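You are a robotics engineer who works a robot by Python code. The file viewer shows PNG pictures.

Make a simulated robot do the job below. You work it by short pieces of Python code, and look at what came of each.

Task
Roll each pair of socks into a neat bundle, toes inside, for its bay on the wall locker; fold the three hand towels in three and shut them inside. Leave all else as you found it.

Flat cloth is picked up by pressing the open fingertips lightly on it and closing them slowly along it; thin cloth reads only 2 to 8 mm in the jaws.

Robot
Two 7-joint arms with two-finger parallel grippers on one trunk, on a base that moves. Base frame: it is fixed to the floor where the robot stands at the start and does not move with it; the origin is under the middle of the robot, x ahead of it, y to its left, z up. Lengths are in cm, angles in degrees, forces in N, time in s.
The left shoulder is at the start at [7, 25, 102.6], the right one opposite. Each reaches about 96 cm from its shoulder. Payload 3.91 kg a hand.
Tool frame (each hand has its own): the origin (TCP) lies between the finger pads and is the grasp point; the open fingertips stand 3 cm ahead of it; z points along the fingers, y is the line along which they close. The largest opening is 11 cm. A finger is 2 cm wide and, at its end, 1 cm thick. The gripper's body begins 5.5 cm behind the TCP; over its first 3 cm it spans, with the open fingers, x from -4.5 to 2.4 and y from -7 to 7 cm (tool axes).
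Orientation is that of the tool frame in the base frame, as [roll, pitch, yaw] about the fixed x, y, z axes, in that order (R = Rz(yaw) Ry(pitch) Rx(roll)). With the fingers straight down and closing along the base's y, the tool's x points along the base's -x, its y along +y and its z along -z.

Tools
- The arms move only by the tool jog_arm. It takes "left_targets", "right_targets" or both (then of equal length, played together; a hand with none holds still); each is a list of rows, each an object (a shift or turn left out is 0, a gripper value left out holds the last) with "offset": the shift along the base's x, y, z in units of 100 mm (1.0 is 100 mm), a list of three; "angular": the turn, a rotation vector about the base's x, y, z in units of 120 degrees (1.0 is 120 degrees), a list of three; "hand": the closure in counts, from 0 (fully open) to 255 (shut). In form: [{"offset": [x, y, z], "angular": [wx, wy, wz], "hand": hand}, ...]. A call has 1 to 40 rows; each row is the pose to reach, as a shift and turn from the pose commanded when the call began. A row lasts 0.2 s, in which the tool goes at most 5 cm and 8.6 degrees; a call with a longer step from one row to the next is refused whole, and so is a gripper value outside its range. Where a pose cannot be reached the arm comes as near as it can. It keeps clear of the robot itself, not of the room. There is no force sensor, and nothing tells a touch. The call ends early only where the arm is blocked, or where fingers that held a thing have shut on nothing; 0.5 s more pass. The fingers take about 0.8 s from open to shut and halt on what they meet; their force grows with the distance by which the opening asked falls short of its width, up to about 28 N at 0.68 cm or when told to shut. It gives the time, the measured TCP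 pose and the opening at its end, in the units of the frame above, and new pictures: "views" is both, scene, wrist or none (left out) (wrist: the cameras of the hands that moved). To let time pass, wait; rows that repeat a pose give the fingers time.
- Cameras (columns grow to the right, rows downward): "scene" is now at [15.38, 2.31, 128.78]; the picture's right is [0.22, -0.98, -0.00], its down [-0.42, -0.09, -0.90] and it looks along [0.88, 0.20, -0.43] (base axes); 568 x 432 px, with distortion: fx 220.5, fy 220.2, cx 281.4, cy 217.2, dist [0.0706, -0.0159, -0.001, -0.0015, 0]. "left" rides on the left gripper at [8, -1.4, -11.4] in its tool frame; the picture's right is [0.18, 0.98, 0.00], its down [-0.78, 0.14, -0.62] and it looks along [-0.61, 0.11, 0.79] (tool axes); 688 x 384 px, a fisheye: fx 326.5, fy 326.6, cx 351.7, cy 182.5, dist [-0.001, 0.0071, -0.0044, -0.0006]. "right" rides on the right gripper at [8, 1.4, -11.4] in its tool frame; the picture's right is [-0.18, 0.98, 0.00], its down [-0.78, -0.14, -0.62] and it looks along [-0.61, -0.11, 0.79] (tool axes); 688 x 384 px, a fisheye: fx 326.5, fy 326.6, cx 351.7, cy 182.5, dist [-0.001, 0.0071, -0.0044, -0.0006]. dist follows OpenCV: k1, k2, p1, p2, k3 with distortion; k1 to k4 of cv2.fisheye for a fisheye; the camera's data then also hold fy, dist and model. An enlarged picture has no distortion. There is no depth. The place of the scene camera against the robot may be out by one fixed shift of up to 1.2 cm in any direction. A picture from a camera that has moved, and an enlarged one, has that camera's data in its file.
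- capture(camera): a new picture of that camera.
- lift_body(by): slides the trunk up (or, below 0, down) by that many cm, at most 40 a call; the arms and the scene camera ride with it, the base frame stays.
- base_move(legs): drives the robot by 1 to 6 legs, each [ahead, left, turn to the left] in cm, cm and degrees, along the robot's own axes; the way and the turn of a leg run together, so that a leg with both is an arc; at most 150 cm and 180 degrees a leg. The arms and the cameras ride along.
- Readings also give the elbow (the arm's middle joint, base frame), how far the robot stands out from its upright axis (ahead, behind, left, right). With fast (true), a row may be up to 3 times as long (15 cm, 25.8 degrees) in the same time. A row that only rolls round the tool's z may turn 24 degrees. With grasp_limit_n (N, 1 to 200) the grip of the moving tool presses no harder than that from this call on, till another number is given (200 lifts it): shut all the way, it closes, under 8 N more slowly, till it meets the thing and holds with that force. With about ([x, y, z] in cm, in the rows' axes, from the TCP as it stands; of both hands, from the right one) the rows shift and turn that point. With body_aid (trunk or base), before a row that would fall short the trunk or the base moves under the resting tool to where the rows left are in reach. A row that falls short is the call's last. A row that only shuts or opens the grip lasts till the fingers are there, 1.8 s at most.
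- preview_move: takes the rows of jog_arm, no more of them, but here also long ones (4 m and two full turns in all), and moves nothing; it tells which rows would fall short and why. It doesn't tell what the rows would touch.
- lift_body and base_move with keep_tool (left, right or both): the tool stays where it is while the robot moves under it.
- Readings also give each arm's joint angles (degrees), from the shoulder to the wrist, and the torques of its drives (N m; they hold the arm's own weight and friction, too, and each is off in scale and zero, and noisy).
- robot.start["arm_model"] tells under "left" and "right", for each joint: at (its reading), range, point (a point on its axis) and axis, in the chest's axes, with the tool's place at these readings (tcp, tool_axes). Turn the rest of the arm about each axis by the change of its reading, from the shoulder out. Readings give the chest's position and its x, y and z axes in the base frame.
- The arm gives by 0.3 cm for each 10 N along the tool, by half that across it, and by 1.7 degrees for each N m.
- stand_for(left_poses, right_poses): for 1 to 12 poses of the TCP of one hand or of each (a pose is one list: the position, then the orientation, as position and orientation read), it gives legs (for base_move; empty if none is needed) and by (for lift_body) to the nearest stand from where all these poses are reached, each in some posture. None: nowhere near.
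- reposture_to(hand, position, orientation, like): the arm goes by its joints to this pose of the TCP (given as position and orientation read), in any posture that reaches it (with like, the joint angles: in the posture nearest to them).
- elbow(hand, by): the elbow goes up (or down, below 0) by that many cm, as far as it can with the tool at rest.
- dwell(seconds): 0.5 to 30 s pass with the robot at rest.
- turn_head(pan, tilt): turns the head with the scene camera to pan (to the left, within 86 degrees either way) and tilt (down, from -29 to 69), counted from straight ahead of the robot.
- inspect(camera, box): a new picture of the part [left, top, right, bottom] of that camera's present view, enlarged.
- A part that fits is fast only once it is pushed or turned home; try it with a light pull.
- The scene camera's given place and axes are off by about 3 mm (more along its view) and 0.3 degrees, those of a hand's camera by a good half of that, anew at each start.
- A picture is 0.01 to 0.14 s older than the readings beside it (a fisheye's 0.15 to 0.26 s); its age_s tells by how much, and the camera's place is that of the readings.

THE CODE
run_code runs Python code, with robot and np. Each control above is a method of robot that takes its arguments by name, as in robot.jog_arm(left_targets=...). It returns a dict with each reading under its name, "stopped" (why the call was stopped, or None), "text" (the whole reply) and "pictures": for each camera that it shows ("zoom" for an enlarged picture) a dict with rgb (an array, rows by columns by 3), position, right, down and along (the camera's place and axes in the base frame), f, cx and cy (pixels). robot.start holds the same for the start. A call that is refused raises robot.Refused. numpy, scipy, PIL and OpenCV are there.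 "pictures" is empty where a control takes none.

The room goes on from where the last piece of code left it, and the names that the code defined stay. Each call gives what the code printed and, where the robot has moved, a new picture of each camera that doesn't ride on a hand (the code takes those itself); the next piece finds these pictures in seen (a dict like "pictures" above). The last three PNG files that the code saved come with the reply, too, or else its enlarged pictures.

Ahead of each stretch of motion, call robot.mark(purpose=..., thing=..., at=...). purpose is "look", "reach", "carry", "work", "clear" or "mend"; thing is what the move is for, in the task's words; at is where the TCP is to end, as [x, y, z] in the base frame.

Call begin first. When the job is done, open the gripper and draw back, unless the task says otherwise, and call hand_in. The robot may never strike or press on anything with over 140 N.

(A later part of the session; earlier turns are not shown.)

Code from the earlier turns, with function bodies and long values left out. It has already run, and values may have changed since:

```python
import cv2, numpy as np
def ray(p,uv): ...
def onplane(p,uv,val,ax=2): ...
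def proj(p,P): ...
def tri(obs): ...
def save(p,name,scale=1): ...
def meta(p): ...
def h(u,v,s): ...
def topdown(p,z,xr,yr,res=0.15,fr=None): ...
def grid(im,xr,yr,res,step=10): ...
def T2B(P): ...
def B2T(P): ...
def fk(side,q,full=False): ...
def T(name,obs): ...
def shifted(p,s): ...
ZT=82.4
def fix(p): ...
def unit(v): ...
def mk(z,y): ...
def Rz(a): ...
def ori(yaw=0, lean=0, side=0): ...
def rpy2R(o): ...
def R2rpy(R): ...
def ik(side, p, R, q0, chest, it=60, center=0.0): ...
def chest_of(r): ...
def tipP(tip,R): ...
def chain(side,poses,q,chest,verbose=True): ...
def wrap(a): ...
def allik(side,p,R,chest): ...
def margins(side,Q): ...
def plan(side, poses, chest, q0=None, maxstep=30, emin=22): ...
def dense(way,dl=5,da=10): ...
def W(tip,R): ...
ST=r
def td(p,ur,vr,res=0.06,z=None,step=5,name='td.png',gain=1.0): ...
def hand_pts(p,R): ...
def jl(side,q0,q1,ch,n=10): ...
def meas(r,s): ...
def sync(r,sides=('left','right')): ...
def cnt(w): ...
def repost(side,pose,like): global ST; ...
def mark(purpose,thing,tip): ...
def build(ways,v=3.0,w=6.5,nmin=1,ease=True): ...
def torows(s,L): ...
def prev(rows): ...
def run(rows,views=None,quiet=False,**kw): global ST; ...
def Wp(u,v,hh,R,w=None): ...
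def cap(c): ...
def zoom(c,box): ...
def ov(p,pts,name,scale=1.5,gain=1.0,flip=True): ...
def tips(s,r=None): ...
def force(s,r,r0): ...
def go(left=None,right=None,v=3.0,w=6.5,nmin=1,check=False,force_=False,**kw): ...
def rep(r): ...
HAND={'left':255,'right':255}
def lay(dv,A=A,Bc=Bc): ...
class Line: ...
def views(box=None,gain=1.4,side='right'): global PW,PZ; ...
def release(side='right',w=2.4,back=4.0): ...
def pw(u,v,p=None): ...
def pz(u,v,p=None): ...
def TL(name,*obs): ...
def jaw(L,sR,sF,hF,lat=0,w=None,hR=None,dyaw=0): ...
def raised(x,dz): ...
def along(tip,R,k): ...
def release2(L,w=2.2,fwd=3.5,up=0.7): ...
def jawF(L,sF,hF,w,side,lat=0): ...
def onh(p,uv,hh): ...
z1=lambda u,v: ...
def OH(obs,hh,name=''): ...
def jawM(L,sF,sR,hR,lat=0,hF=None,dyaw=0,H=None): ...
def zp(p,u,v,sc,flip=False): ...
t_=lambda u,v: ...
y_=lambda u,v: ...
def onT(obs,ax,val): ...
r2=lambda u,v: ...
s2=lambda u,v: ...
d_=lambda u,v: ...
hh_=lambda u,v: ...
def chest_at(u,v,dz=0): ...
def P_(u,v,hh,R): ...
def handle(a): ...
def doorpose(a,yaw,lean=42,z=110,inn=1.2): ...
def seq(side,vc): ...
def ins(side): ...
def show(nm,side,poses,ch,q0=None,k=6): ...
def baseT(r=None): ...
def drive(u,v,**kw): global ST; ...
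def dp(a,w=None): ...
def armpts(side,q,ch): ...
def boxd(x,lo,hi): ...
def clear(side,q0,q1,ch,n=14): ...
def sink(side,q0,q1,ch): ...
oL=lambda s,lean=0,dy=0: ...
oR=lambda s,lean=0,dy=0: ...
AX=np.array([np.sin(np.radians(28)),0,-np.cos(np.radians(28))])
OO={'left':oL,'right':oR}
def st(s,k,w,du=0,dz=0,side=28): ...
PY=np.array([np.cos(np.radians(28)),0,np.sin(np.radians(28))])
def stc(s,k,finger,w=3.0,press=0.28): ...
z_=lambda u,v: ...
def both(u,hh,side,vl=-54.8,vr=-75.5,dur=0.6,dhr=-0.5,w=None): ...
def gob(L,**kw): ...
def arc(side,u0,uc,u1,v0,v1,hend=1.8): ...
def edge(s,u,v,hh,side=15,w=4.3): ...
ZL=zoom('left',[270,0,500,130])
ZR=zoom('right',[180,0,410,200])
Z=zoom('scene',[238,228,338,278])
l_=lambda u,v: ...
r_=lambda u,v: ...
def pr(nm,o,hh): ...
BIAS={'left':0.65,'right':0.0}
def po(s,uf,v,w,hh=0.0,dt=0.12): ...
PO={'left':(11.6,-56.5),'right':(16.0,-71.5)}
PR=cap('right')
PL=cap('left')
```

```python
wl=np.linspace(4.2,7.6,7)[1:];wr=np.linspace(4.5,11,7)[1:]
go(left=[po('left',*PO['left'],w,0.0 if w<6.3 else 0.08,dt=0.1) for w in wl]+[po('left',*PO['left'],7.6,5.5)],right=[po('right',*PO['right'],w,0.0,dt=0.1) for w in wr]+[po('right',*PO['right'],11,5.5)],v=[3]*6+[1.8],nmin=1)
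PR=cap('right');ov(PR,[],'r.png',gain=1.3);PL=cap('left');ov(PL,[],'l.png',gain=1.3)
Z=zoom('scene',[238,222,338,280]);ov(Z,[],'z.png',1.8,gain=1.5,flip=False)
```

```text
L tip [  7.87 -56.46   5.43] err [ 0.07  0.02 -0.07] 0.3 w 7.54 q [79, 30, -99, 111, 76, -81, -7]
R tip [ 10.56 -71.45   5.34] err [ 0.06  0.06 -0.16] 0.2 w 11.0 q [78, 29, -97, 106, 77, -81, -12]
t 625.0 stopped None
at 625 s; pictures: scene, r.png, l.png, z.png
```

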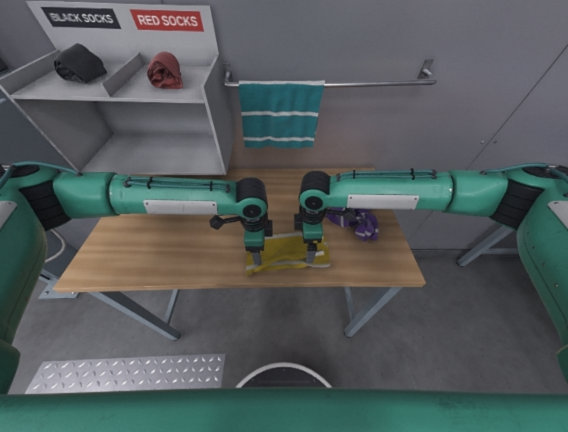

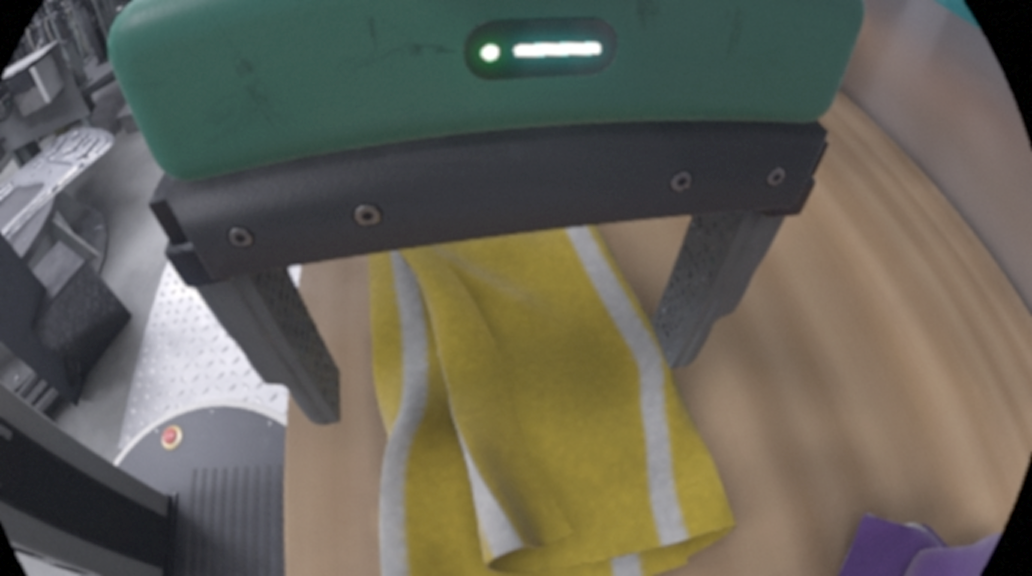

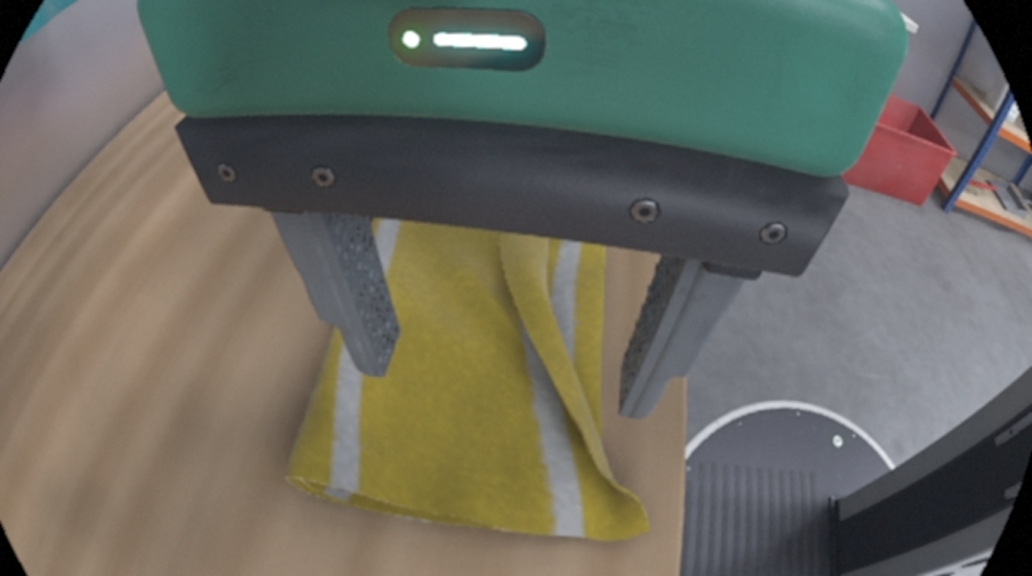

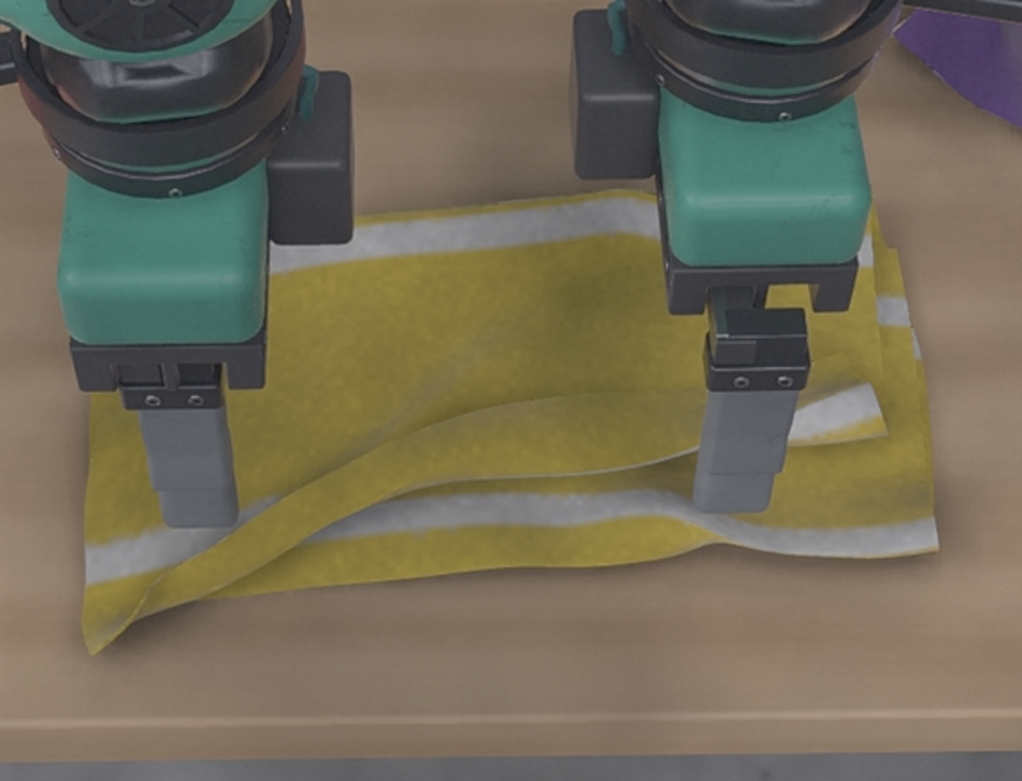

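```python
z_=lambda u,v:zp(Z,u,v,1.8)
print('hem edge');
for o in[(pw(650,530,PL),z_(93,653)),(pw(600,470,PL),z_(160,582))]: T('tri',list(o))
for p_ in[(150,600),(230,530),(330,465),(420,425),(520,400),(650,388),(845,353)]: pr('edge h1',z_(*p_),1.0)
for p_ in[(330,520),(400,492),(500,482),(620,466),(800,444),(886,434)]: pr('fold',z_(*p_),0.7)
for p_ in[(500,243),(510,285),(545,365),(590,455)]: pr('L edge',pw(*p_,PL),1.5)
for p_ in[(570,535),(520,440),(490,340),(440,262)]: pr('R edge',pw(*p_,PR),0.45)
for p_ in[(487,565),(465,470),(440,360),(418,280)]: pr('R fold',pw(*p_,PR),0.9)
for p_ in[(568,535),(548,410),(530,340)]: pr('stripeA',pw(*p_,PL),0.7)
```

```text
hem edge
tri [  1.57 -52.89  83.65] [0.14, 0.14]
tri [  3.74 -54.86  83.95] [0.04, 0.04]
edge h1 [  3.4 -54.5]
edge h1 [  5.7 -56.7]
edge h1 [  7.9 -59.7]
edge h1 [  9.2 -62.5]
edge h1 [ 10.1 -65.6]
edge h1 [ 10.5 -69.7]
edge h1 [ 11.7 -76.1]
fold [  6.1 -59.7]
fold [  7.1 -61.9]
fold [  7.4 -64.9]
fold [  7.9 -68.7]
fold [  8.6 -74.3]
fold [  9. -77.]
L edge [  9.8 -66.1]
L edge [  8.8 -63.4]
L edge [  6.5 -59.3]
L edge [  4.2 -55.5]
R edge [ 12.4 -76.6]
R edge [ 11.2 -72.1]
R edge [ 10.8 -66.9]
R edge [  9.  -61.5]
R fold [  9.  -77.2]
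R fold [  8.8 -73.2]
R fold [  8.4 -67.9]
R fold [  7.7 -63. ]
stripeA [  4.6 -52.3]
stripeA [  6.1 -57.6]
stripeA [  7.4 -61. ]
at 625 s; pictures: none, as the robot has not moved
```

```python
mark('mend','yellow hand towel',(9.8,-79.5,ZT+1.2))
Rp=ori(-90,25,0)
go(left=[Wp(7.3,-53.5,4.0,ori(-90,18,0),1.0),Wp(7.1,-53.6,1.2,Rp,0)],right=[Wp(18,-75,22,oR(18),7),Wp(34,-74,42,oR(28),5)],v=[3.8,3.8],quiet=True)
go(left=[Wp(7.5,-58,1.15,Rp),Wp(8.2,-62,1.1,Rp),Wp(8.6,-66,1.05,Rp)],v=1.5)
Z=zoom('scene',[238,222,338,280]);ov(Z,[],'z.png',1.8,gain=1.5,flip=False);PL=cap('left');ov(PL,[],'l.png',gain=1.3)
```

```text
L tip [  8.6  -65.97   0.98] err [ 0.02  0.02 -0.06] 0.4 w 0.0 q [68, 29, -94, 106, 73, -57, -13]
R tip [ 34.08 -73.97  41.89] err [ 0.08  0.03 -0.11] 0.1 w 5.0 q [105, 23, -83, 78, 78, -89, -36]
t 630.4 stopped None
at 630 s; pictures: scene, z.png, l.png
```

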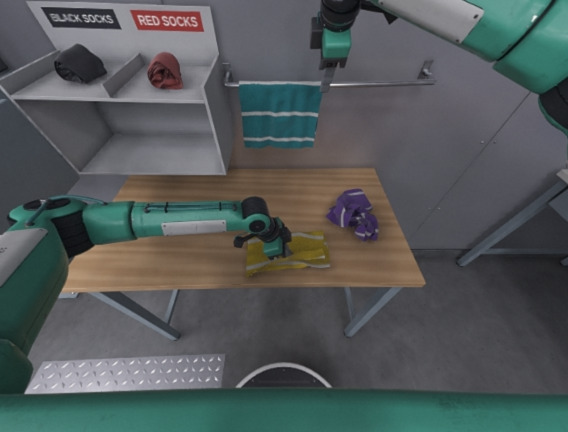

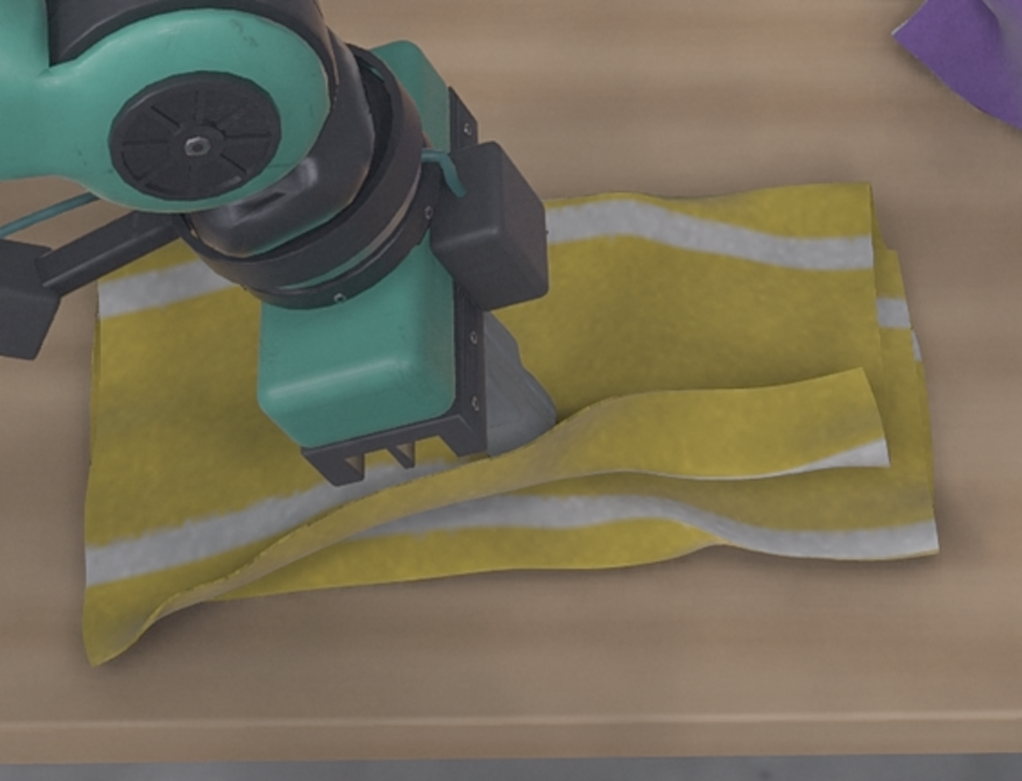

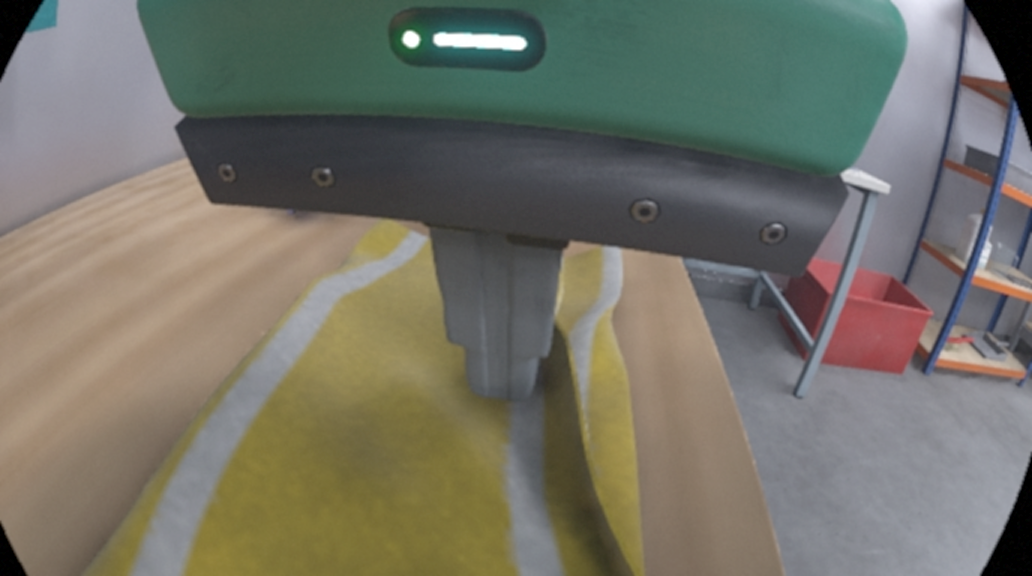

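```python
go(left=[Wp(8.6,-70.5,1.05,Rp),Wp(8.3,-74.5,1.15,Rp),Wp(6.8,-77,1.4,Rp),Wp(5,-78,2.2,Rp),Wp(6,-74,9,ori(-90,18,8),2),Wp(14,-62,22,ori(-90,6,22),4.4)],v=[1.5,1.5,1.3,1.3,2.6,3.6])
Z=zoom('scene',[238,222,338,280]);ov(Z,[],'z.png',1.8,gain=1.5,flip=False);td(Z,(0,24),(-84,-46),res=0.04,z=ZT+0.6,step=2,gain=1.3)
```

```text
L tip [ 14.13 -62.01  21.91] err [ 0.14 -0.   -0.09] 0.3 w 4.39 q [92, 27, -90, 116, 70, -84, -1]
R tip [ 34.11 -74.02  41.87] err [ 0.11 -0.02 -0.13] 0.1 w 5.0 q [106, 23, -84, 78, 79, -89, -36]
t 634.7 stopped None
at 635 s; pictures: scene, z.png, td.png
```

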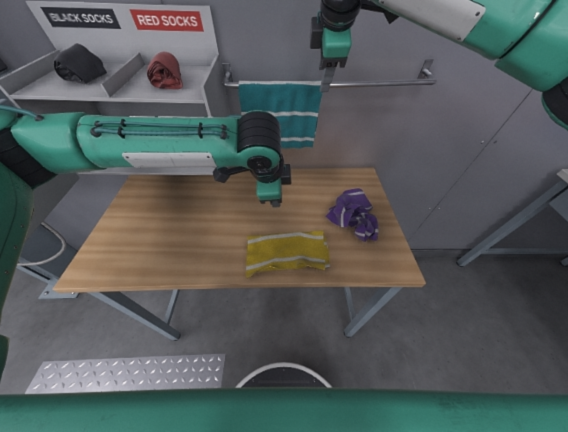

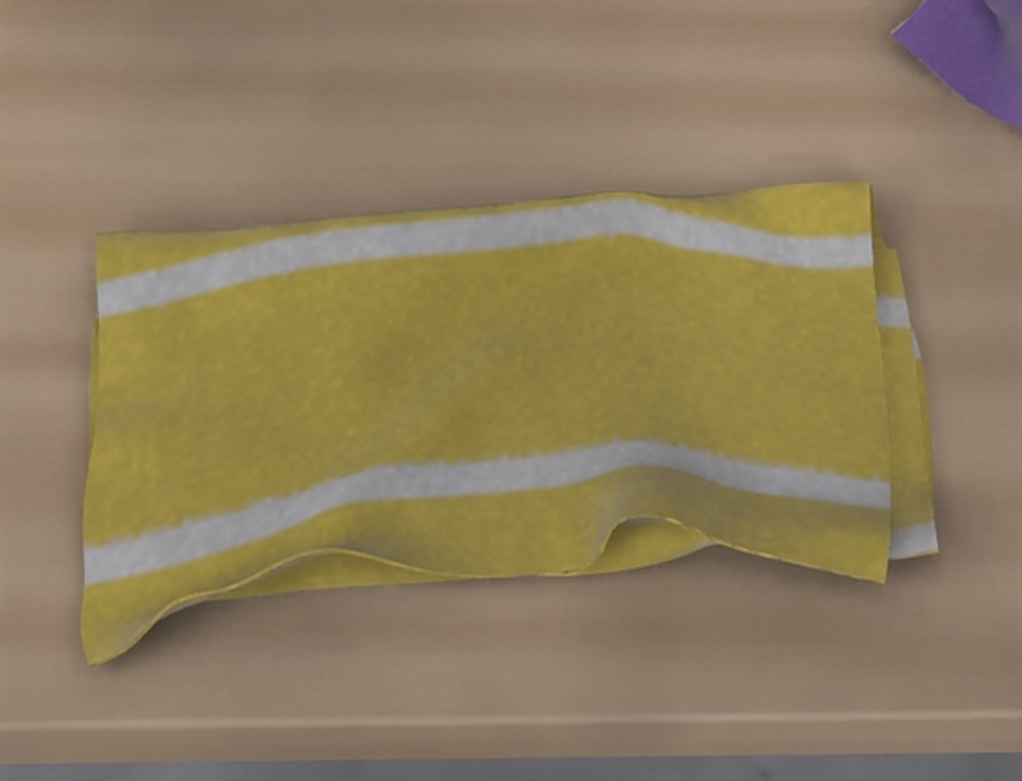

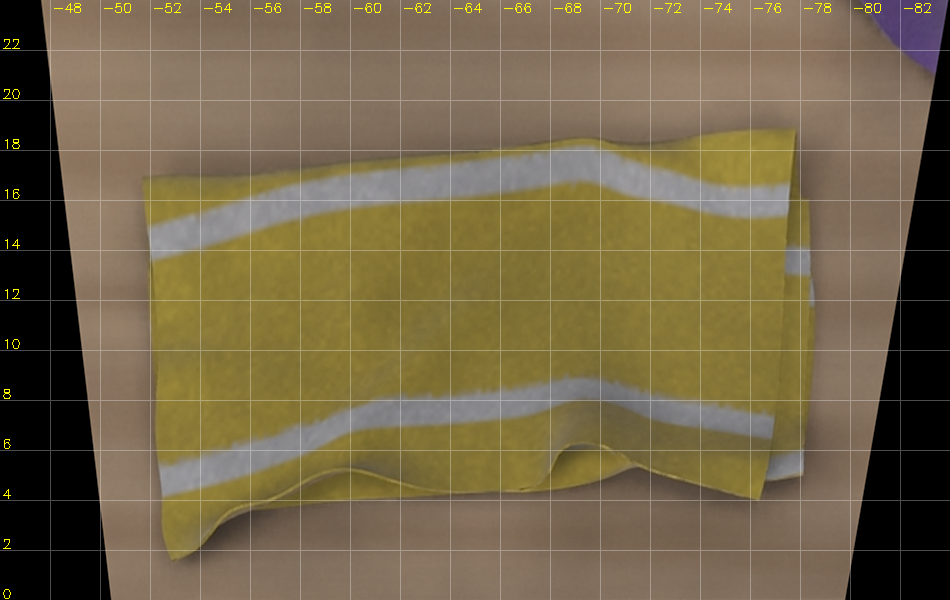

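```python
RAIL={'left':np.array([46.63,-54.0,118.25]),'right':np.array([47.2,-73.6,118.45])}
LEAN={'left':-8,'right':0}
def st(s,k,w,du=0,dz=0,side=28):
    x=RAIL[s]+k*AX+[du,0,dz];return Wp(x[0],x[1],x[2]-ZT,OO[s](side,LEAN[s]),w)
def stc(s,k,finger,w=2.6,press=0.28):
    off=(w/2-0.935+press)*(1 if finger=='near' else -1)
    x=RAIL[s]+k*AX+off*PY;return Wp(x[0],x[1],x[2]-ZT,OO[s](28,LEAN[s]),w)
mark('reach','teal hand towel',RAIL['left'])
go(left=[Wp(32,-57,42,oL(28,-6),4.4),st('left',-4.0,4.4)],right=[Wp(39,-73.8,42,oR(28),4.4),st('right',-4.0,4.4)],v=[3.8,2.6],grasp_limit_n=200)
PL=cap('left');ov(PL,[RAIL['left']+[0,d,0] for d in(5,0,-5)],'l.png',gain=1.3);PR=cap('right');ov(PR,[RAIL['right']+[0,d,0] for d in(5,0,-5)],'r.png',gain=1.3)
Z=zoom('scene',[205,35,345,160]);ov(Z,[],'z.png',1.8,gain=1.3,flip=False)
```

```text
L tip [ 44.87 -53.99  39.35] err [ 0.11  0.02 -0.03] 0.2 w 4.39 q [104, 8, -89, 47, 74, -85, -49]
R tip [ 45.44 -73.6   39.47] err [ 0.12  0.   -0.11] 0.2 w 4.39 q [102, 9, -84, 46, 76, -82, -54]
t 638.4 stopped None
at 638 s; pictures: scene, l.png, r.png, z.png
```

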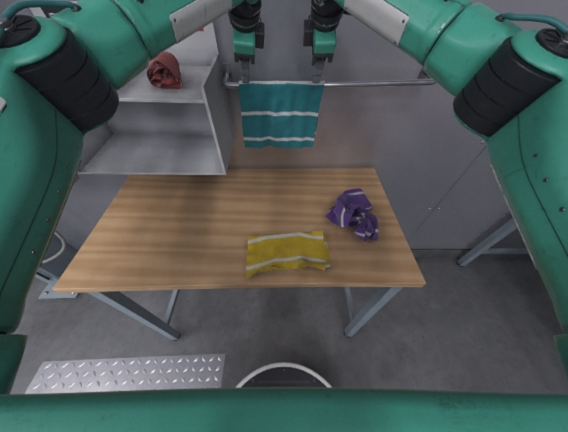

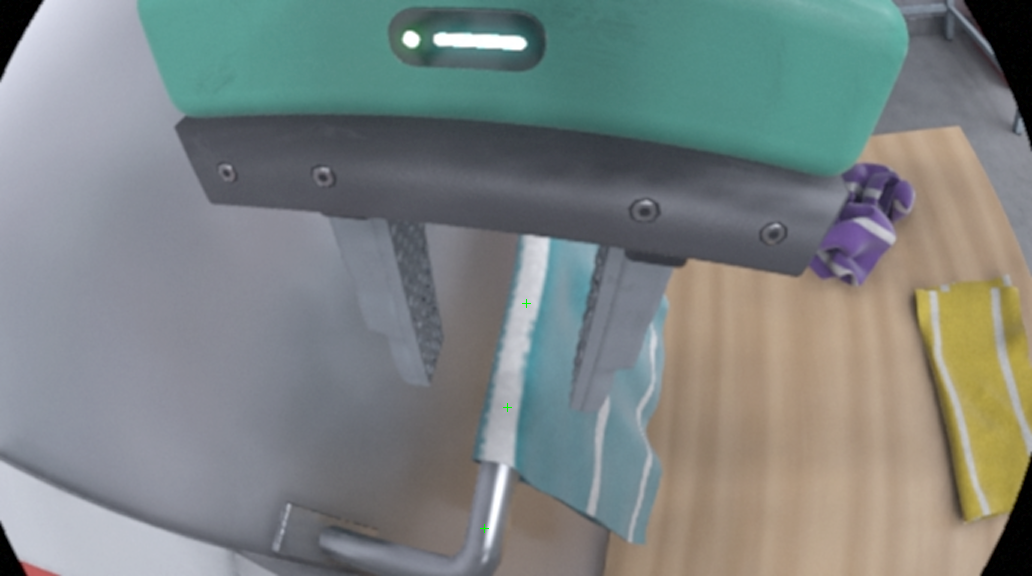

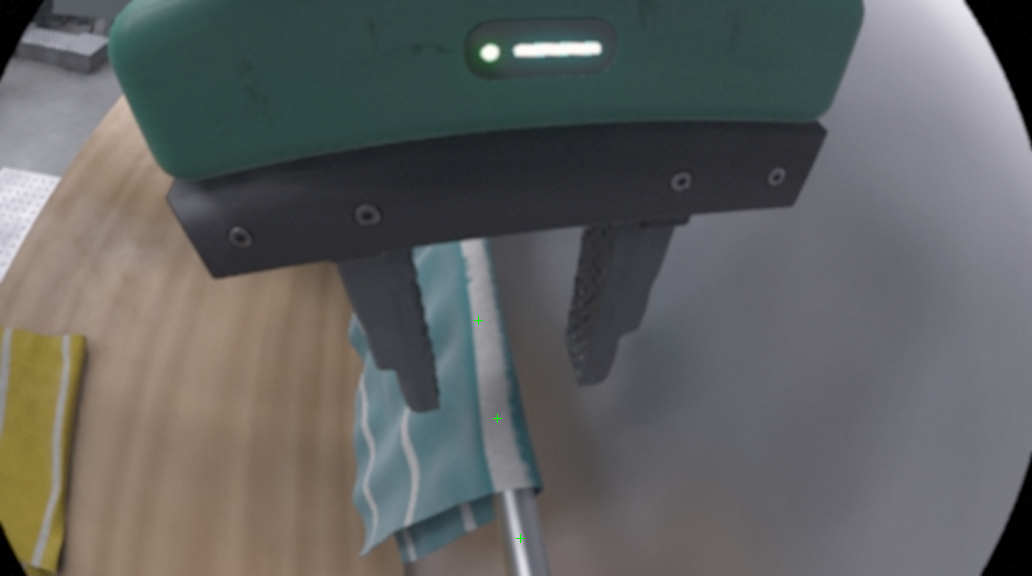

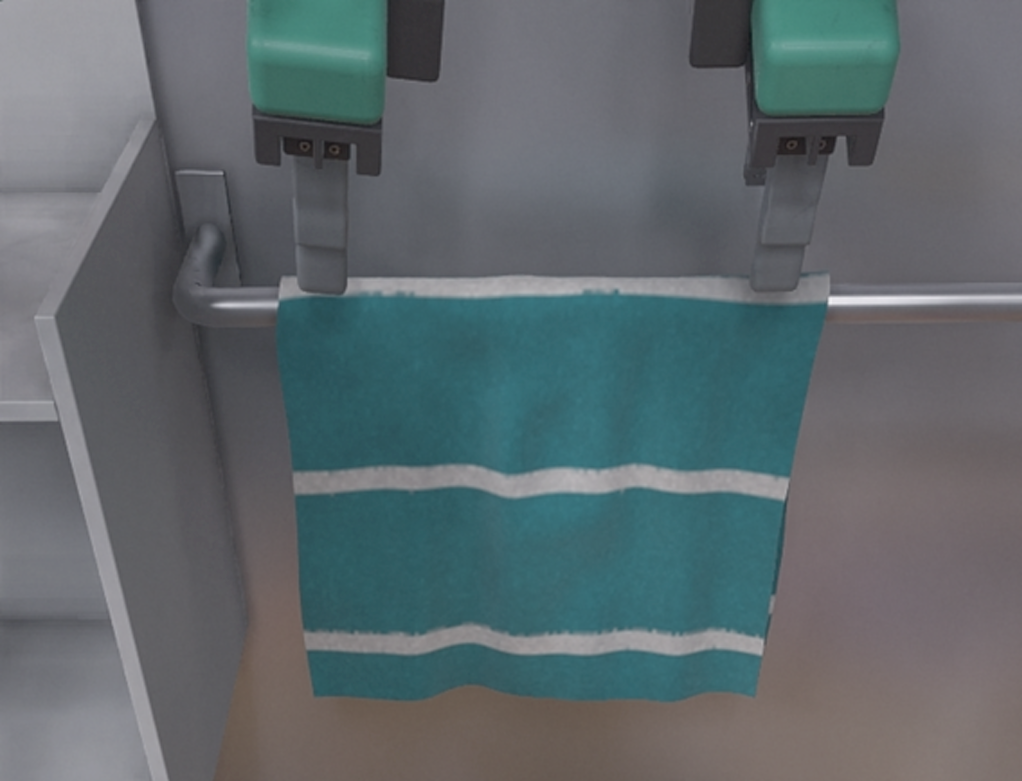

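```python
print(AX,PY,RAIL,LEAN,HAND,BIAS)
rep(ST)
PS=cap('scene');ov(PS,[],'s.png',2,gain=1.2,flip=False)
PL=cap('left');ov(PL,[],'l.png',gain=1.4)
PR=cap('right');ov(PR,[],'r.png',gain=1.4)
```

```text
[ 0.47  0.   -0.88] [0.88 0.   0.47] {'left': array([ 46.63, -54.  , 118.25]), 'right': array([ 47.2 , -73.6 , 118.45])} {'left': -8, 'right': 0} {'left': 153, 'right': 153} {'left': 0.65, 'right': 0.0}
L tip [ 44.87 -53.99  39.35] err [ 0.11  0.02 -0.03] 0.2 w 4.39 q [104, 8, -89, 47, 74, -85, -49]
R tip [ 45.44 -73.6   39.47] err [ 0.12  0.   -0.11] 0.2 w 4.39 q [102, 9, -84, 46, 76, -82, -54]
t 638.4 stopped None
at 638 s; pictures: s.png, l.png, r.png
```

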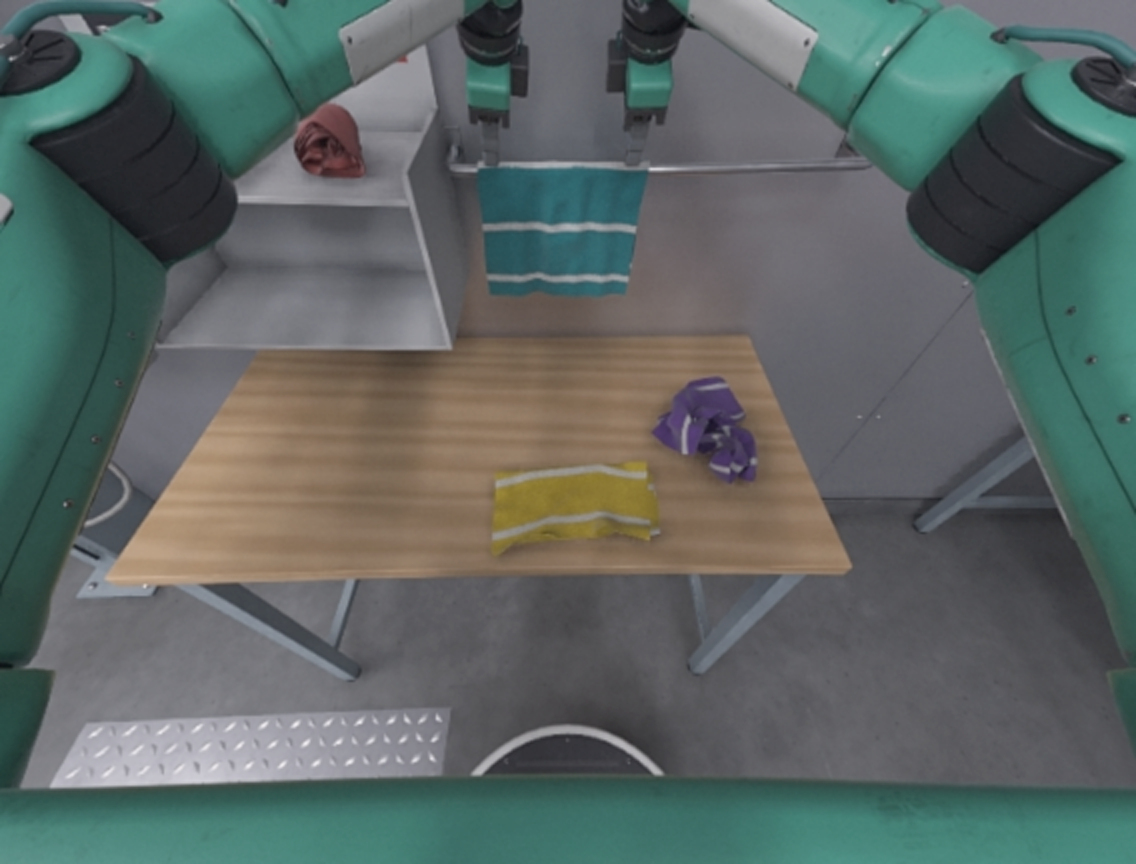

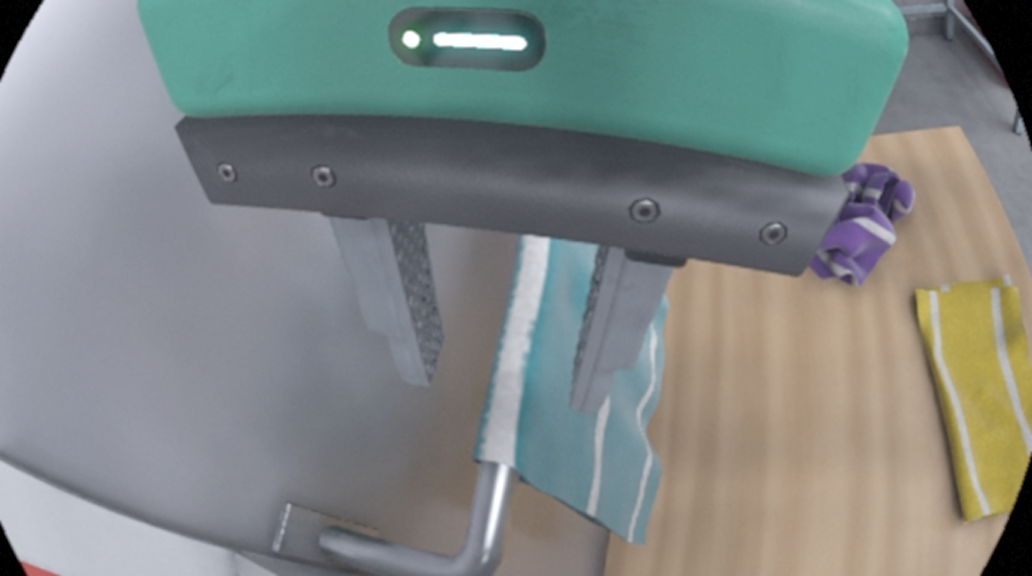

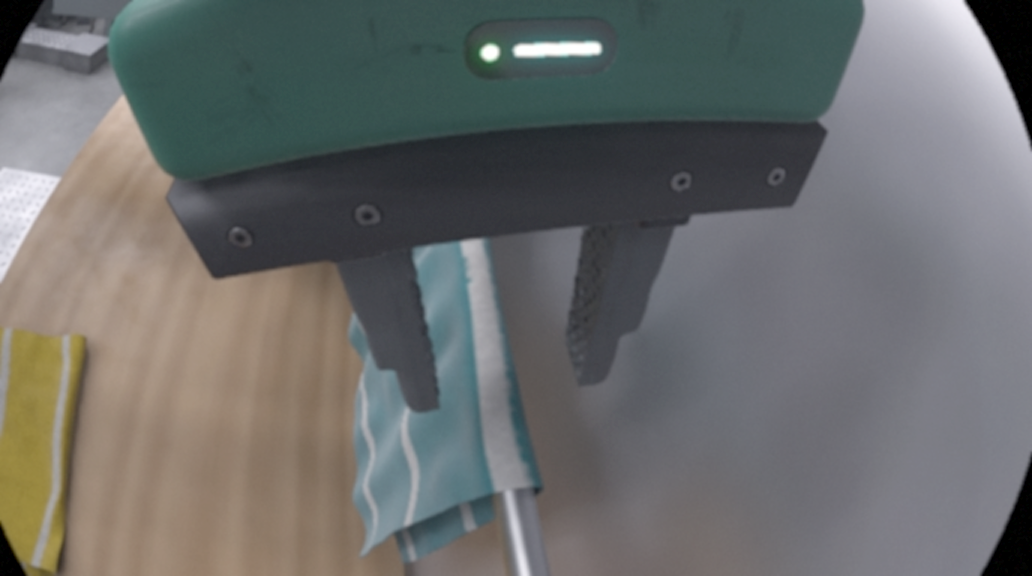

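```python
mark('reach','teal hand towel',RAIL['left']+0.5*AX)
S2=('left','right')
r=go(**{s:[st(s,0.2,3.6),stc(s,0.5,'near')] for s in S2},v=[2.5,0.5],nmin=[2,2],quiet=True)
mark('work','teal hand towel',RAIL['left']+4.4*AX)
r=go(**{s:[stc(s,4.4,'near')] for s in S2},v=0.6)
PL=cap('left');ov(PL,[],'l.png',gain=1.4)
PR=cap('right');ov(PR,[],'r.png',gain=1.4)
PZ=zoom('scene',[220,55,345,175]);ov(PZ,[],'z.png',1.5,gain=1.2,flip=False)
```

```text
L tip [ 49.05 -54.07  32.16] err [-0.22 -0.06 -0.11] 0.3 w 2.81 q [98, 2, -89, 32, 72, -77, -56]
R tip [ 49.57 -73.44  32.21] err [-0.26  0.17 -0.26] 0.2 w 2.93 q [96, 2, -83, 30, 74, -74, -61]
t 641.4 stopped None
at 642 s; pictures: scene, l.png, r.png, z.png
```

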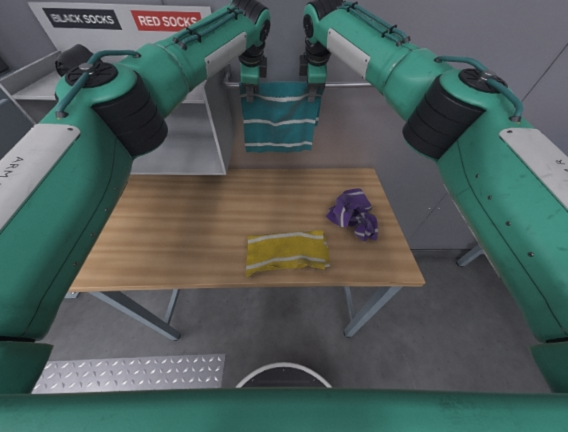

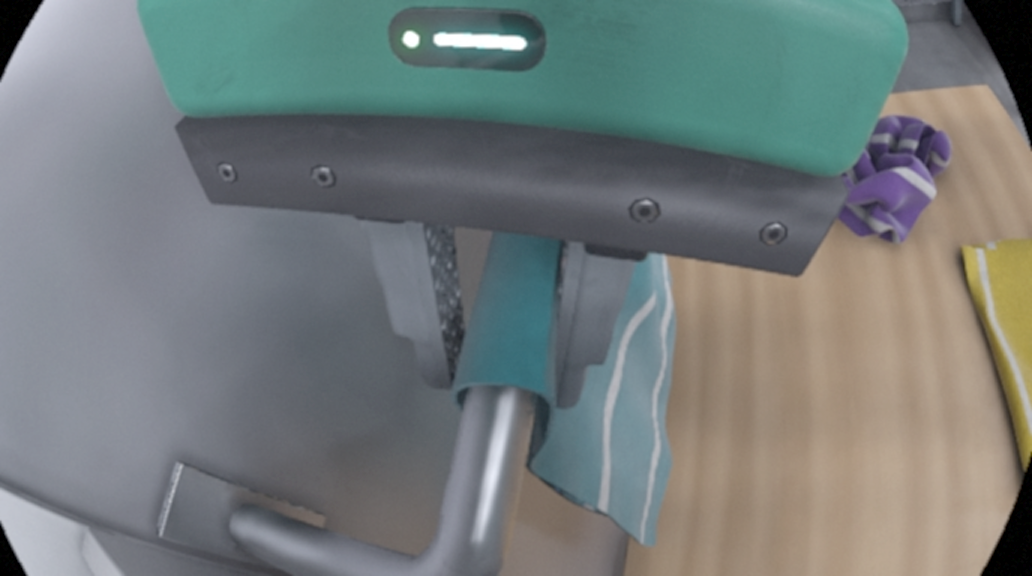

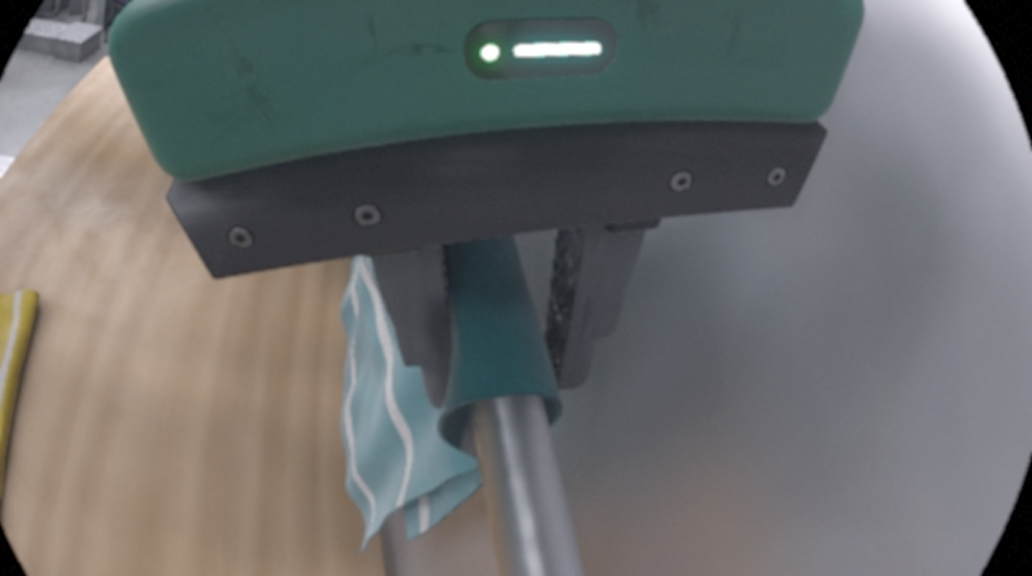

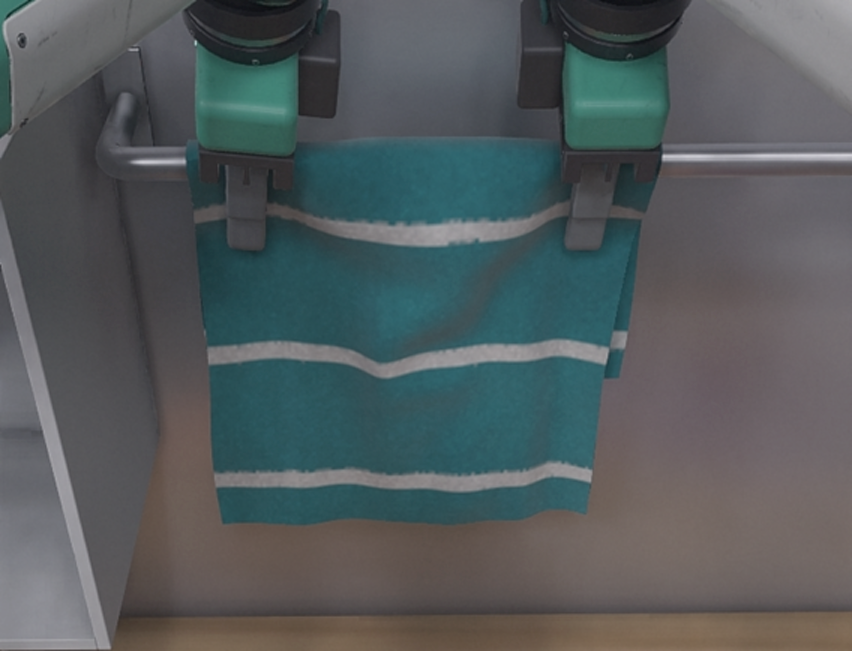

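```python
for nm,(x,y) in dict(hemL=(224,522),hemM=(400,521),hemR=(588,514),AL=(214,479),AR=(590,474),BL=(209,356),BR=(606,354),CL=(196,215),CR=(640,213),CM=(420,234)).items():
    print(nm,np.round(onT(pz(x,y),0,45.8),1))
for nm,(x,y) in dict(backR=(620,378),E=(626,339)).items():
    print(nm,np.round(onT(pz(x,y),0,47.8),1))
```

```text
hemL [ 45.8 -50.4  96.6]
hemM [ 45.8 -62.2  96.6]
hemR [ 45.8 -74.9  97.1]
AL [ 45.8 -50.1  99.8]
AR [ 45.8 -74.7 100.1]
BL [ 45.8 -50.9 108.1]
BR [ 45.8 -74.8 108.2]
CL [ 45.8 -51.2 116.2]
CR [ 45.8 -75.8 116.2]
CM [ 45.8 -63.6 115.1]
backR [ 47.8 -76.2 105.6]
E [ 47.8 -76.3 108.1]
at 642 s; pictures: none, as the robot has not moved
```

```python
mark('work','teal hand towel',RAIL['left']+1.5*AX)
r=go(**{s:[st(s,4.4,1.35),st(s,4.4,1.35),stc(s,4.4,'far',w=2.5),stc(s,1.6,'far',w=2.5)] for s in S2},v=0.6,nmin=[3,1,3,1])
PL=cap('left');ov(PL,[],'l.png',gain=1.4)
PR=cap('right');ov(PR,[],'r.png',gain=1.4)
PZ=zoom('scene',[220,55,345,175]);ov(PZ,[],'z.png',1.5,gain=1.2,flip=False)
```

```text
L tip [ 47.04 -53.99  34.19] err [0.18 0.02 0.03] 0.2 w 2.45 q [100, 7, -90, 43, 73, -80, -51]
R tip [ 47.53 -73.59  34.33] err [ 0.09  0.01 -0.04] 0.3 w 2.48 q [99, 8, -85, 42, 75, -77, -55]
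t 644.9 stopped None
at 646 s; pictures: scene, l.png, r.png, z.png
```

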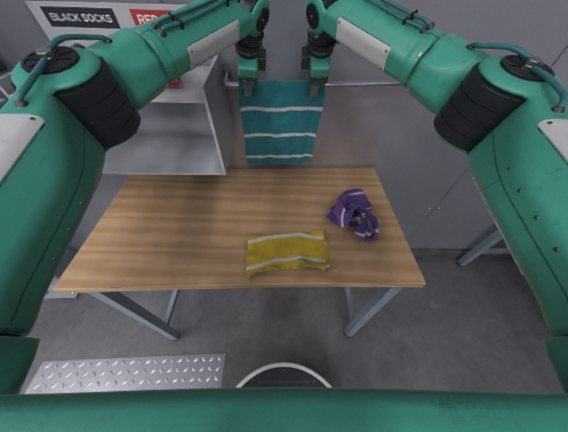

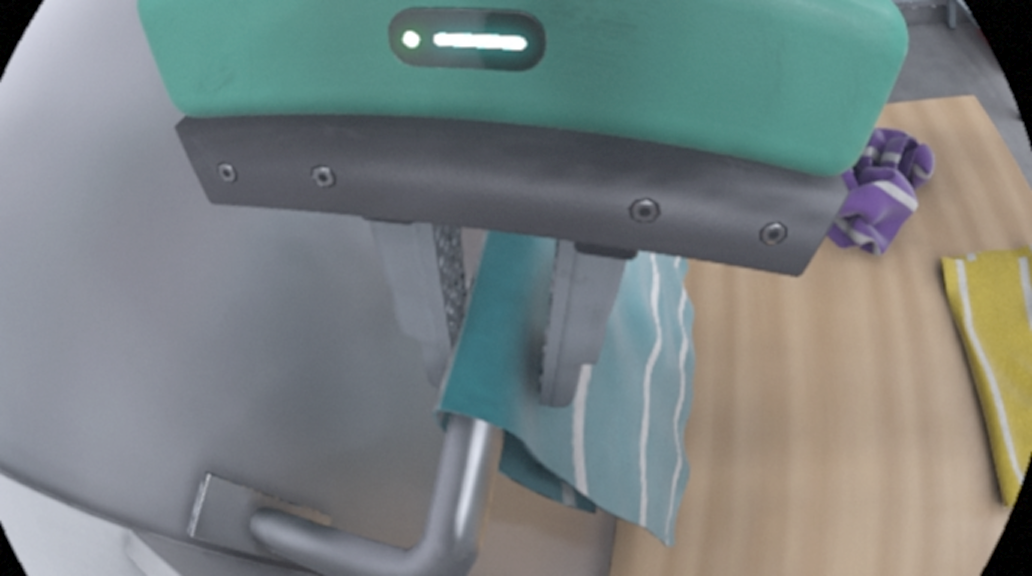

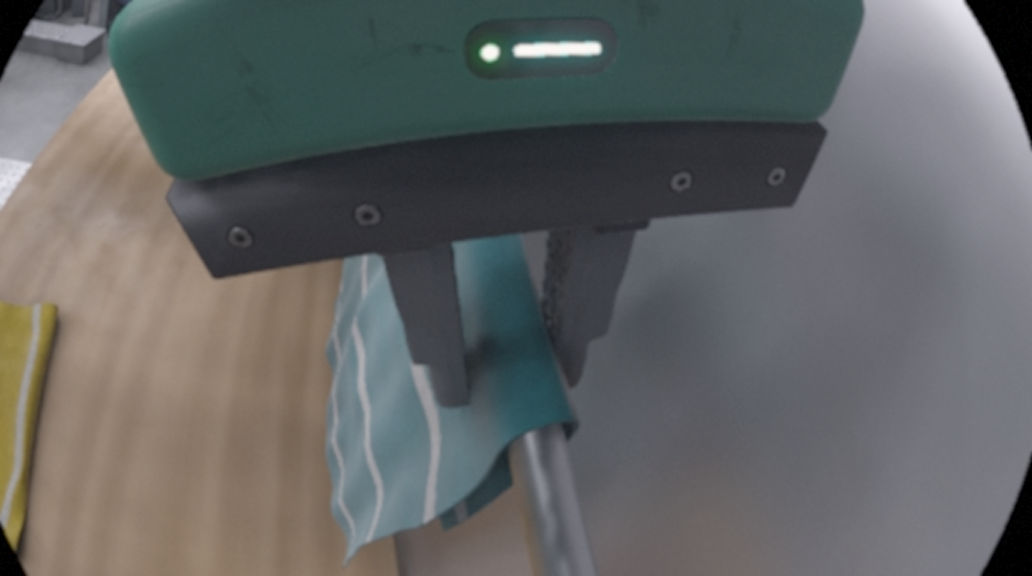

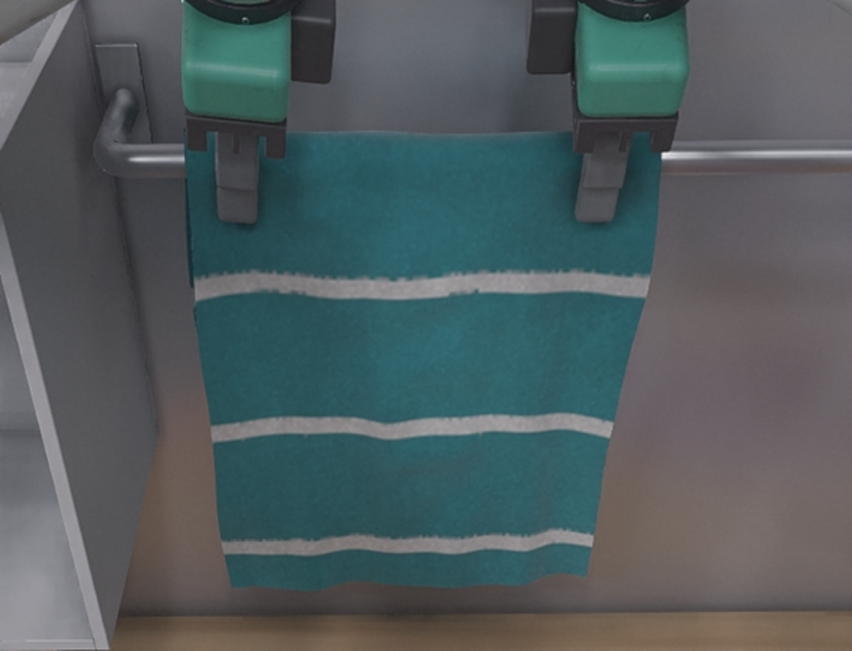

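```python
for nm,(x,y) in dict(hemL=(232,587),hemM=(400,585),hemR=(588,574),AL=(225,548),AR=(591,540),BL=(213,433),BR=(611,429),CL=(196,290),CR=(648,287),CM=(420,290)).items():
    print(nm,np.round(onT(pz(x,y),0,45.2),1))
print('top',onT(pz(420,132),0,46.6),onT(pz(200,133),0,46.6))
PZ2=zoom('scene',[232,215,345,290]);ov(PZ2,[],'z2.png',1.5,gain=1.2,flip=False)
td(PZ2,(0,24),(-84,-46),res=0.04,name='td.png',gain=1.2);
```

```text
hemL [ 45.2 -50.5  91.7]
hemM [ 45.2 -62.2  91.8]
hemR [ 45.2 -75.2  92.6]
AL [ 45.2 -50.4  94.9]
AR [ 45.2 -75.1  95.4]
BL [ 45.2 -50.6 103.4]
BR [ 45.2 -75.5 103.5]
CL [ 45.2 -50.8 112.2]
CR [ 45.2 -76.6 112.3]
CM [ 45.2 -63.6 112.2]
top [ 46.6  -63.59 119.88] [ 46.6  -51.92 119.86]
at 647 s; pictures: z2.png, td.png
```

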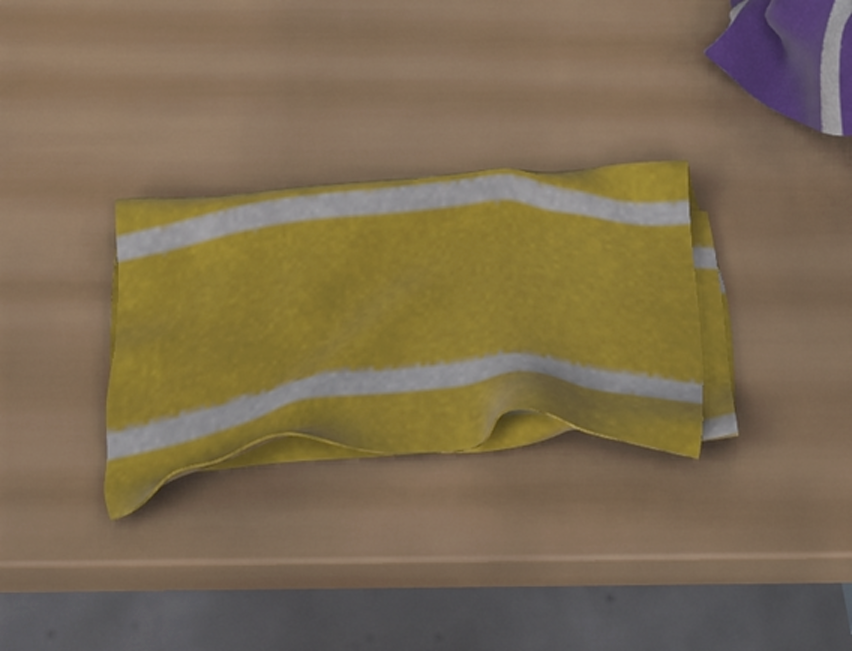

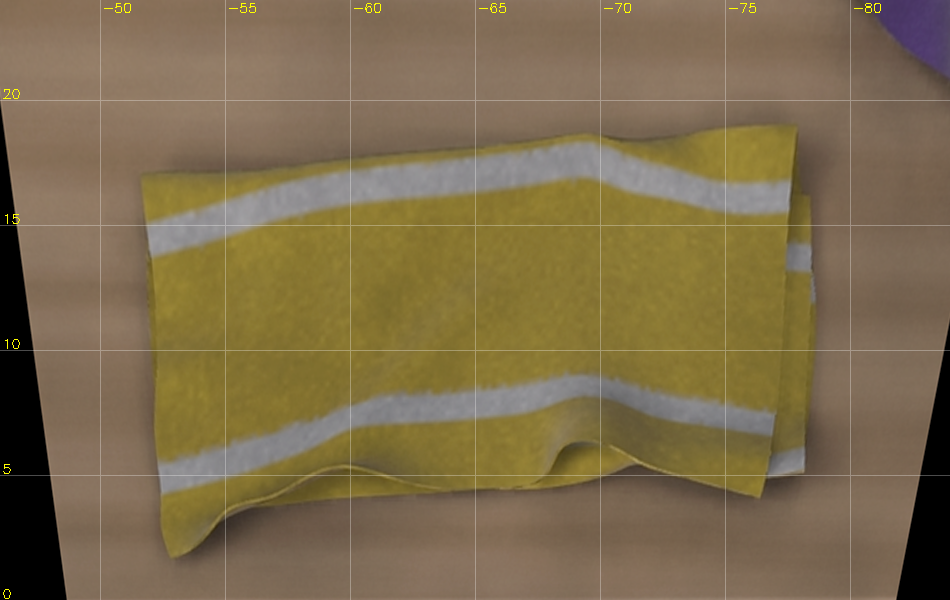

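```python
T('CL',[pz(196,290),pw(582,503,PL)]);T('BL',[pz(213,433),pw(645,527,PL)]);T('hemL',[pz(232,587),pw(670,545,PL)])
T('CR',[pz(648,287),pw(428,522,PR)]);T('BR',[pz(611,429),pw(371,541,PR)]);T('hemR',[pz(588,574),pw(345,563,PR)])
a=zoom('left',[240,40,460,180]);ov(a,[],'l.png',1.5,gain=1.5)
b=zoom('right',[260,10,480,150]);ov(b,[],'r.png',1.5,gain=1.8);
```

```text
CL [ 45.51 -50.62 112.05] [0.14, 0.14]
BL [ 45.17 -50.6  103.38] [0.05, 0.05]
hemL [ 46.14 -50.37  91.  ] [0.05, 0.05]
CR [ 46.61 -77.13 111.53] [0.27, 0.27]
BR [ 46.73 -76.01 102.53] [0.22, 0.22]
hemR [ 47.55 -75.6   90.91] [0.03, 0.03]
at 647 s; pictures: l.png, r.png
```

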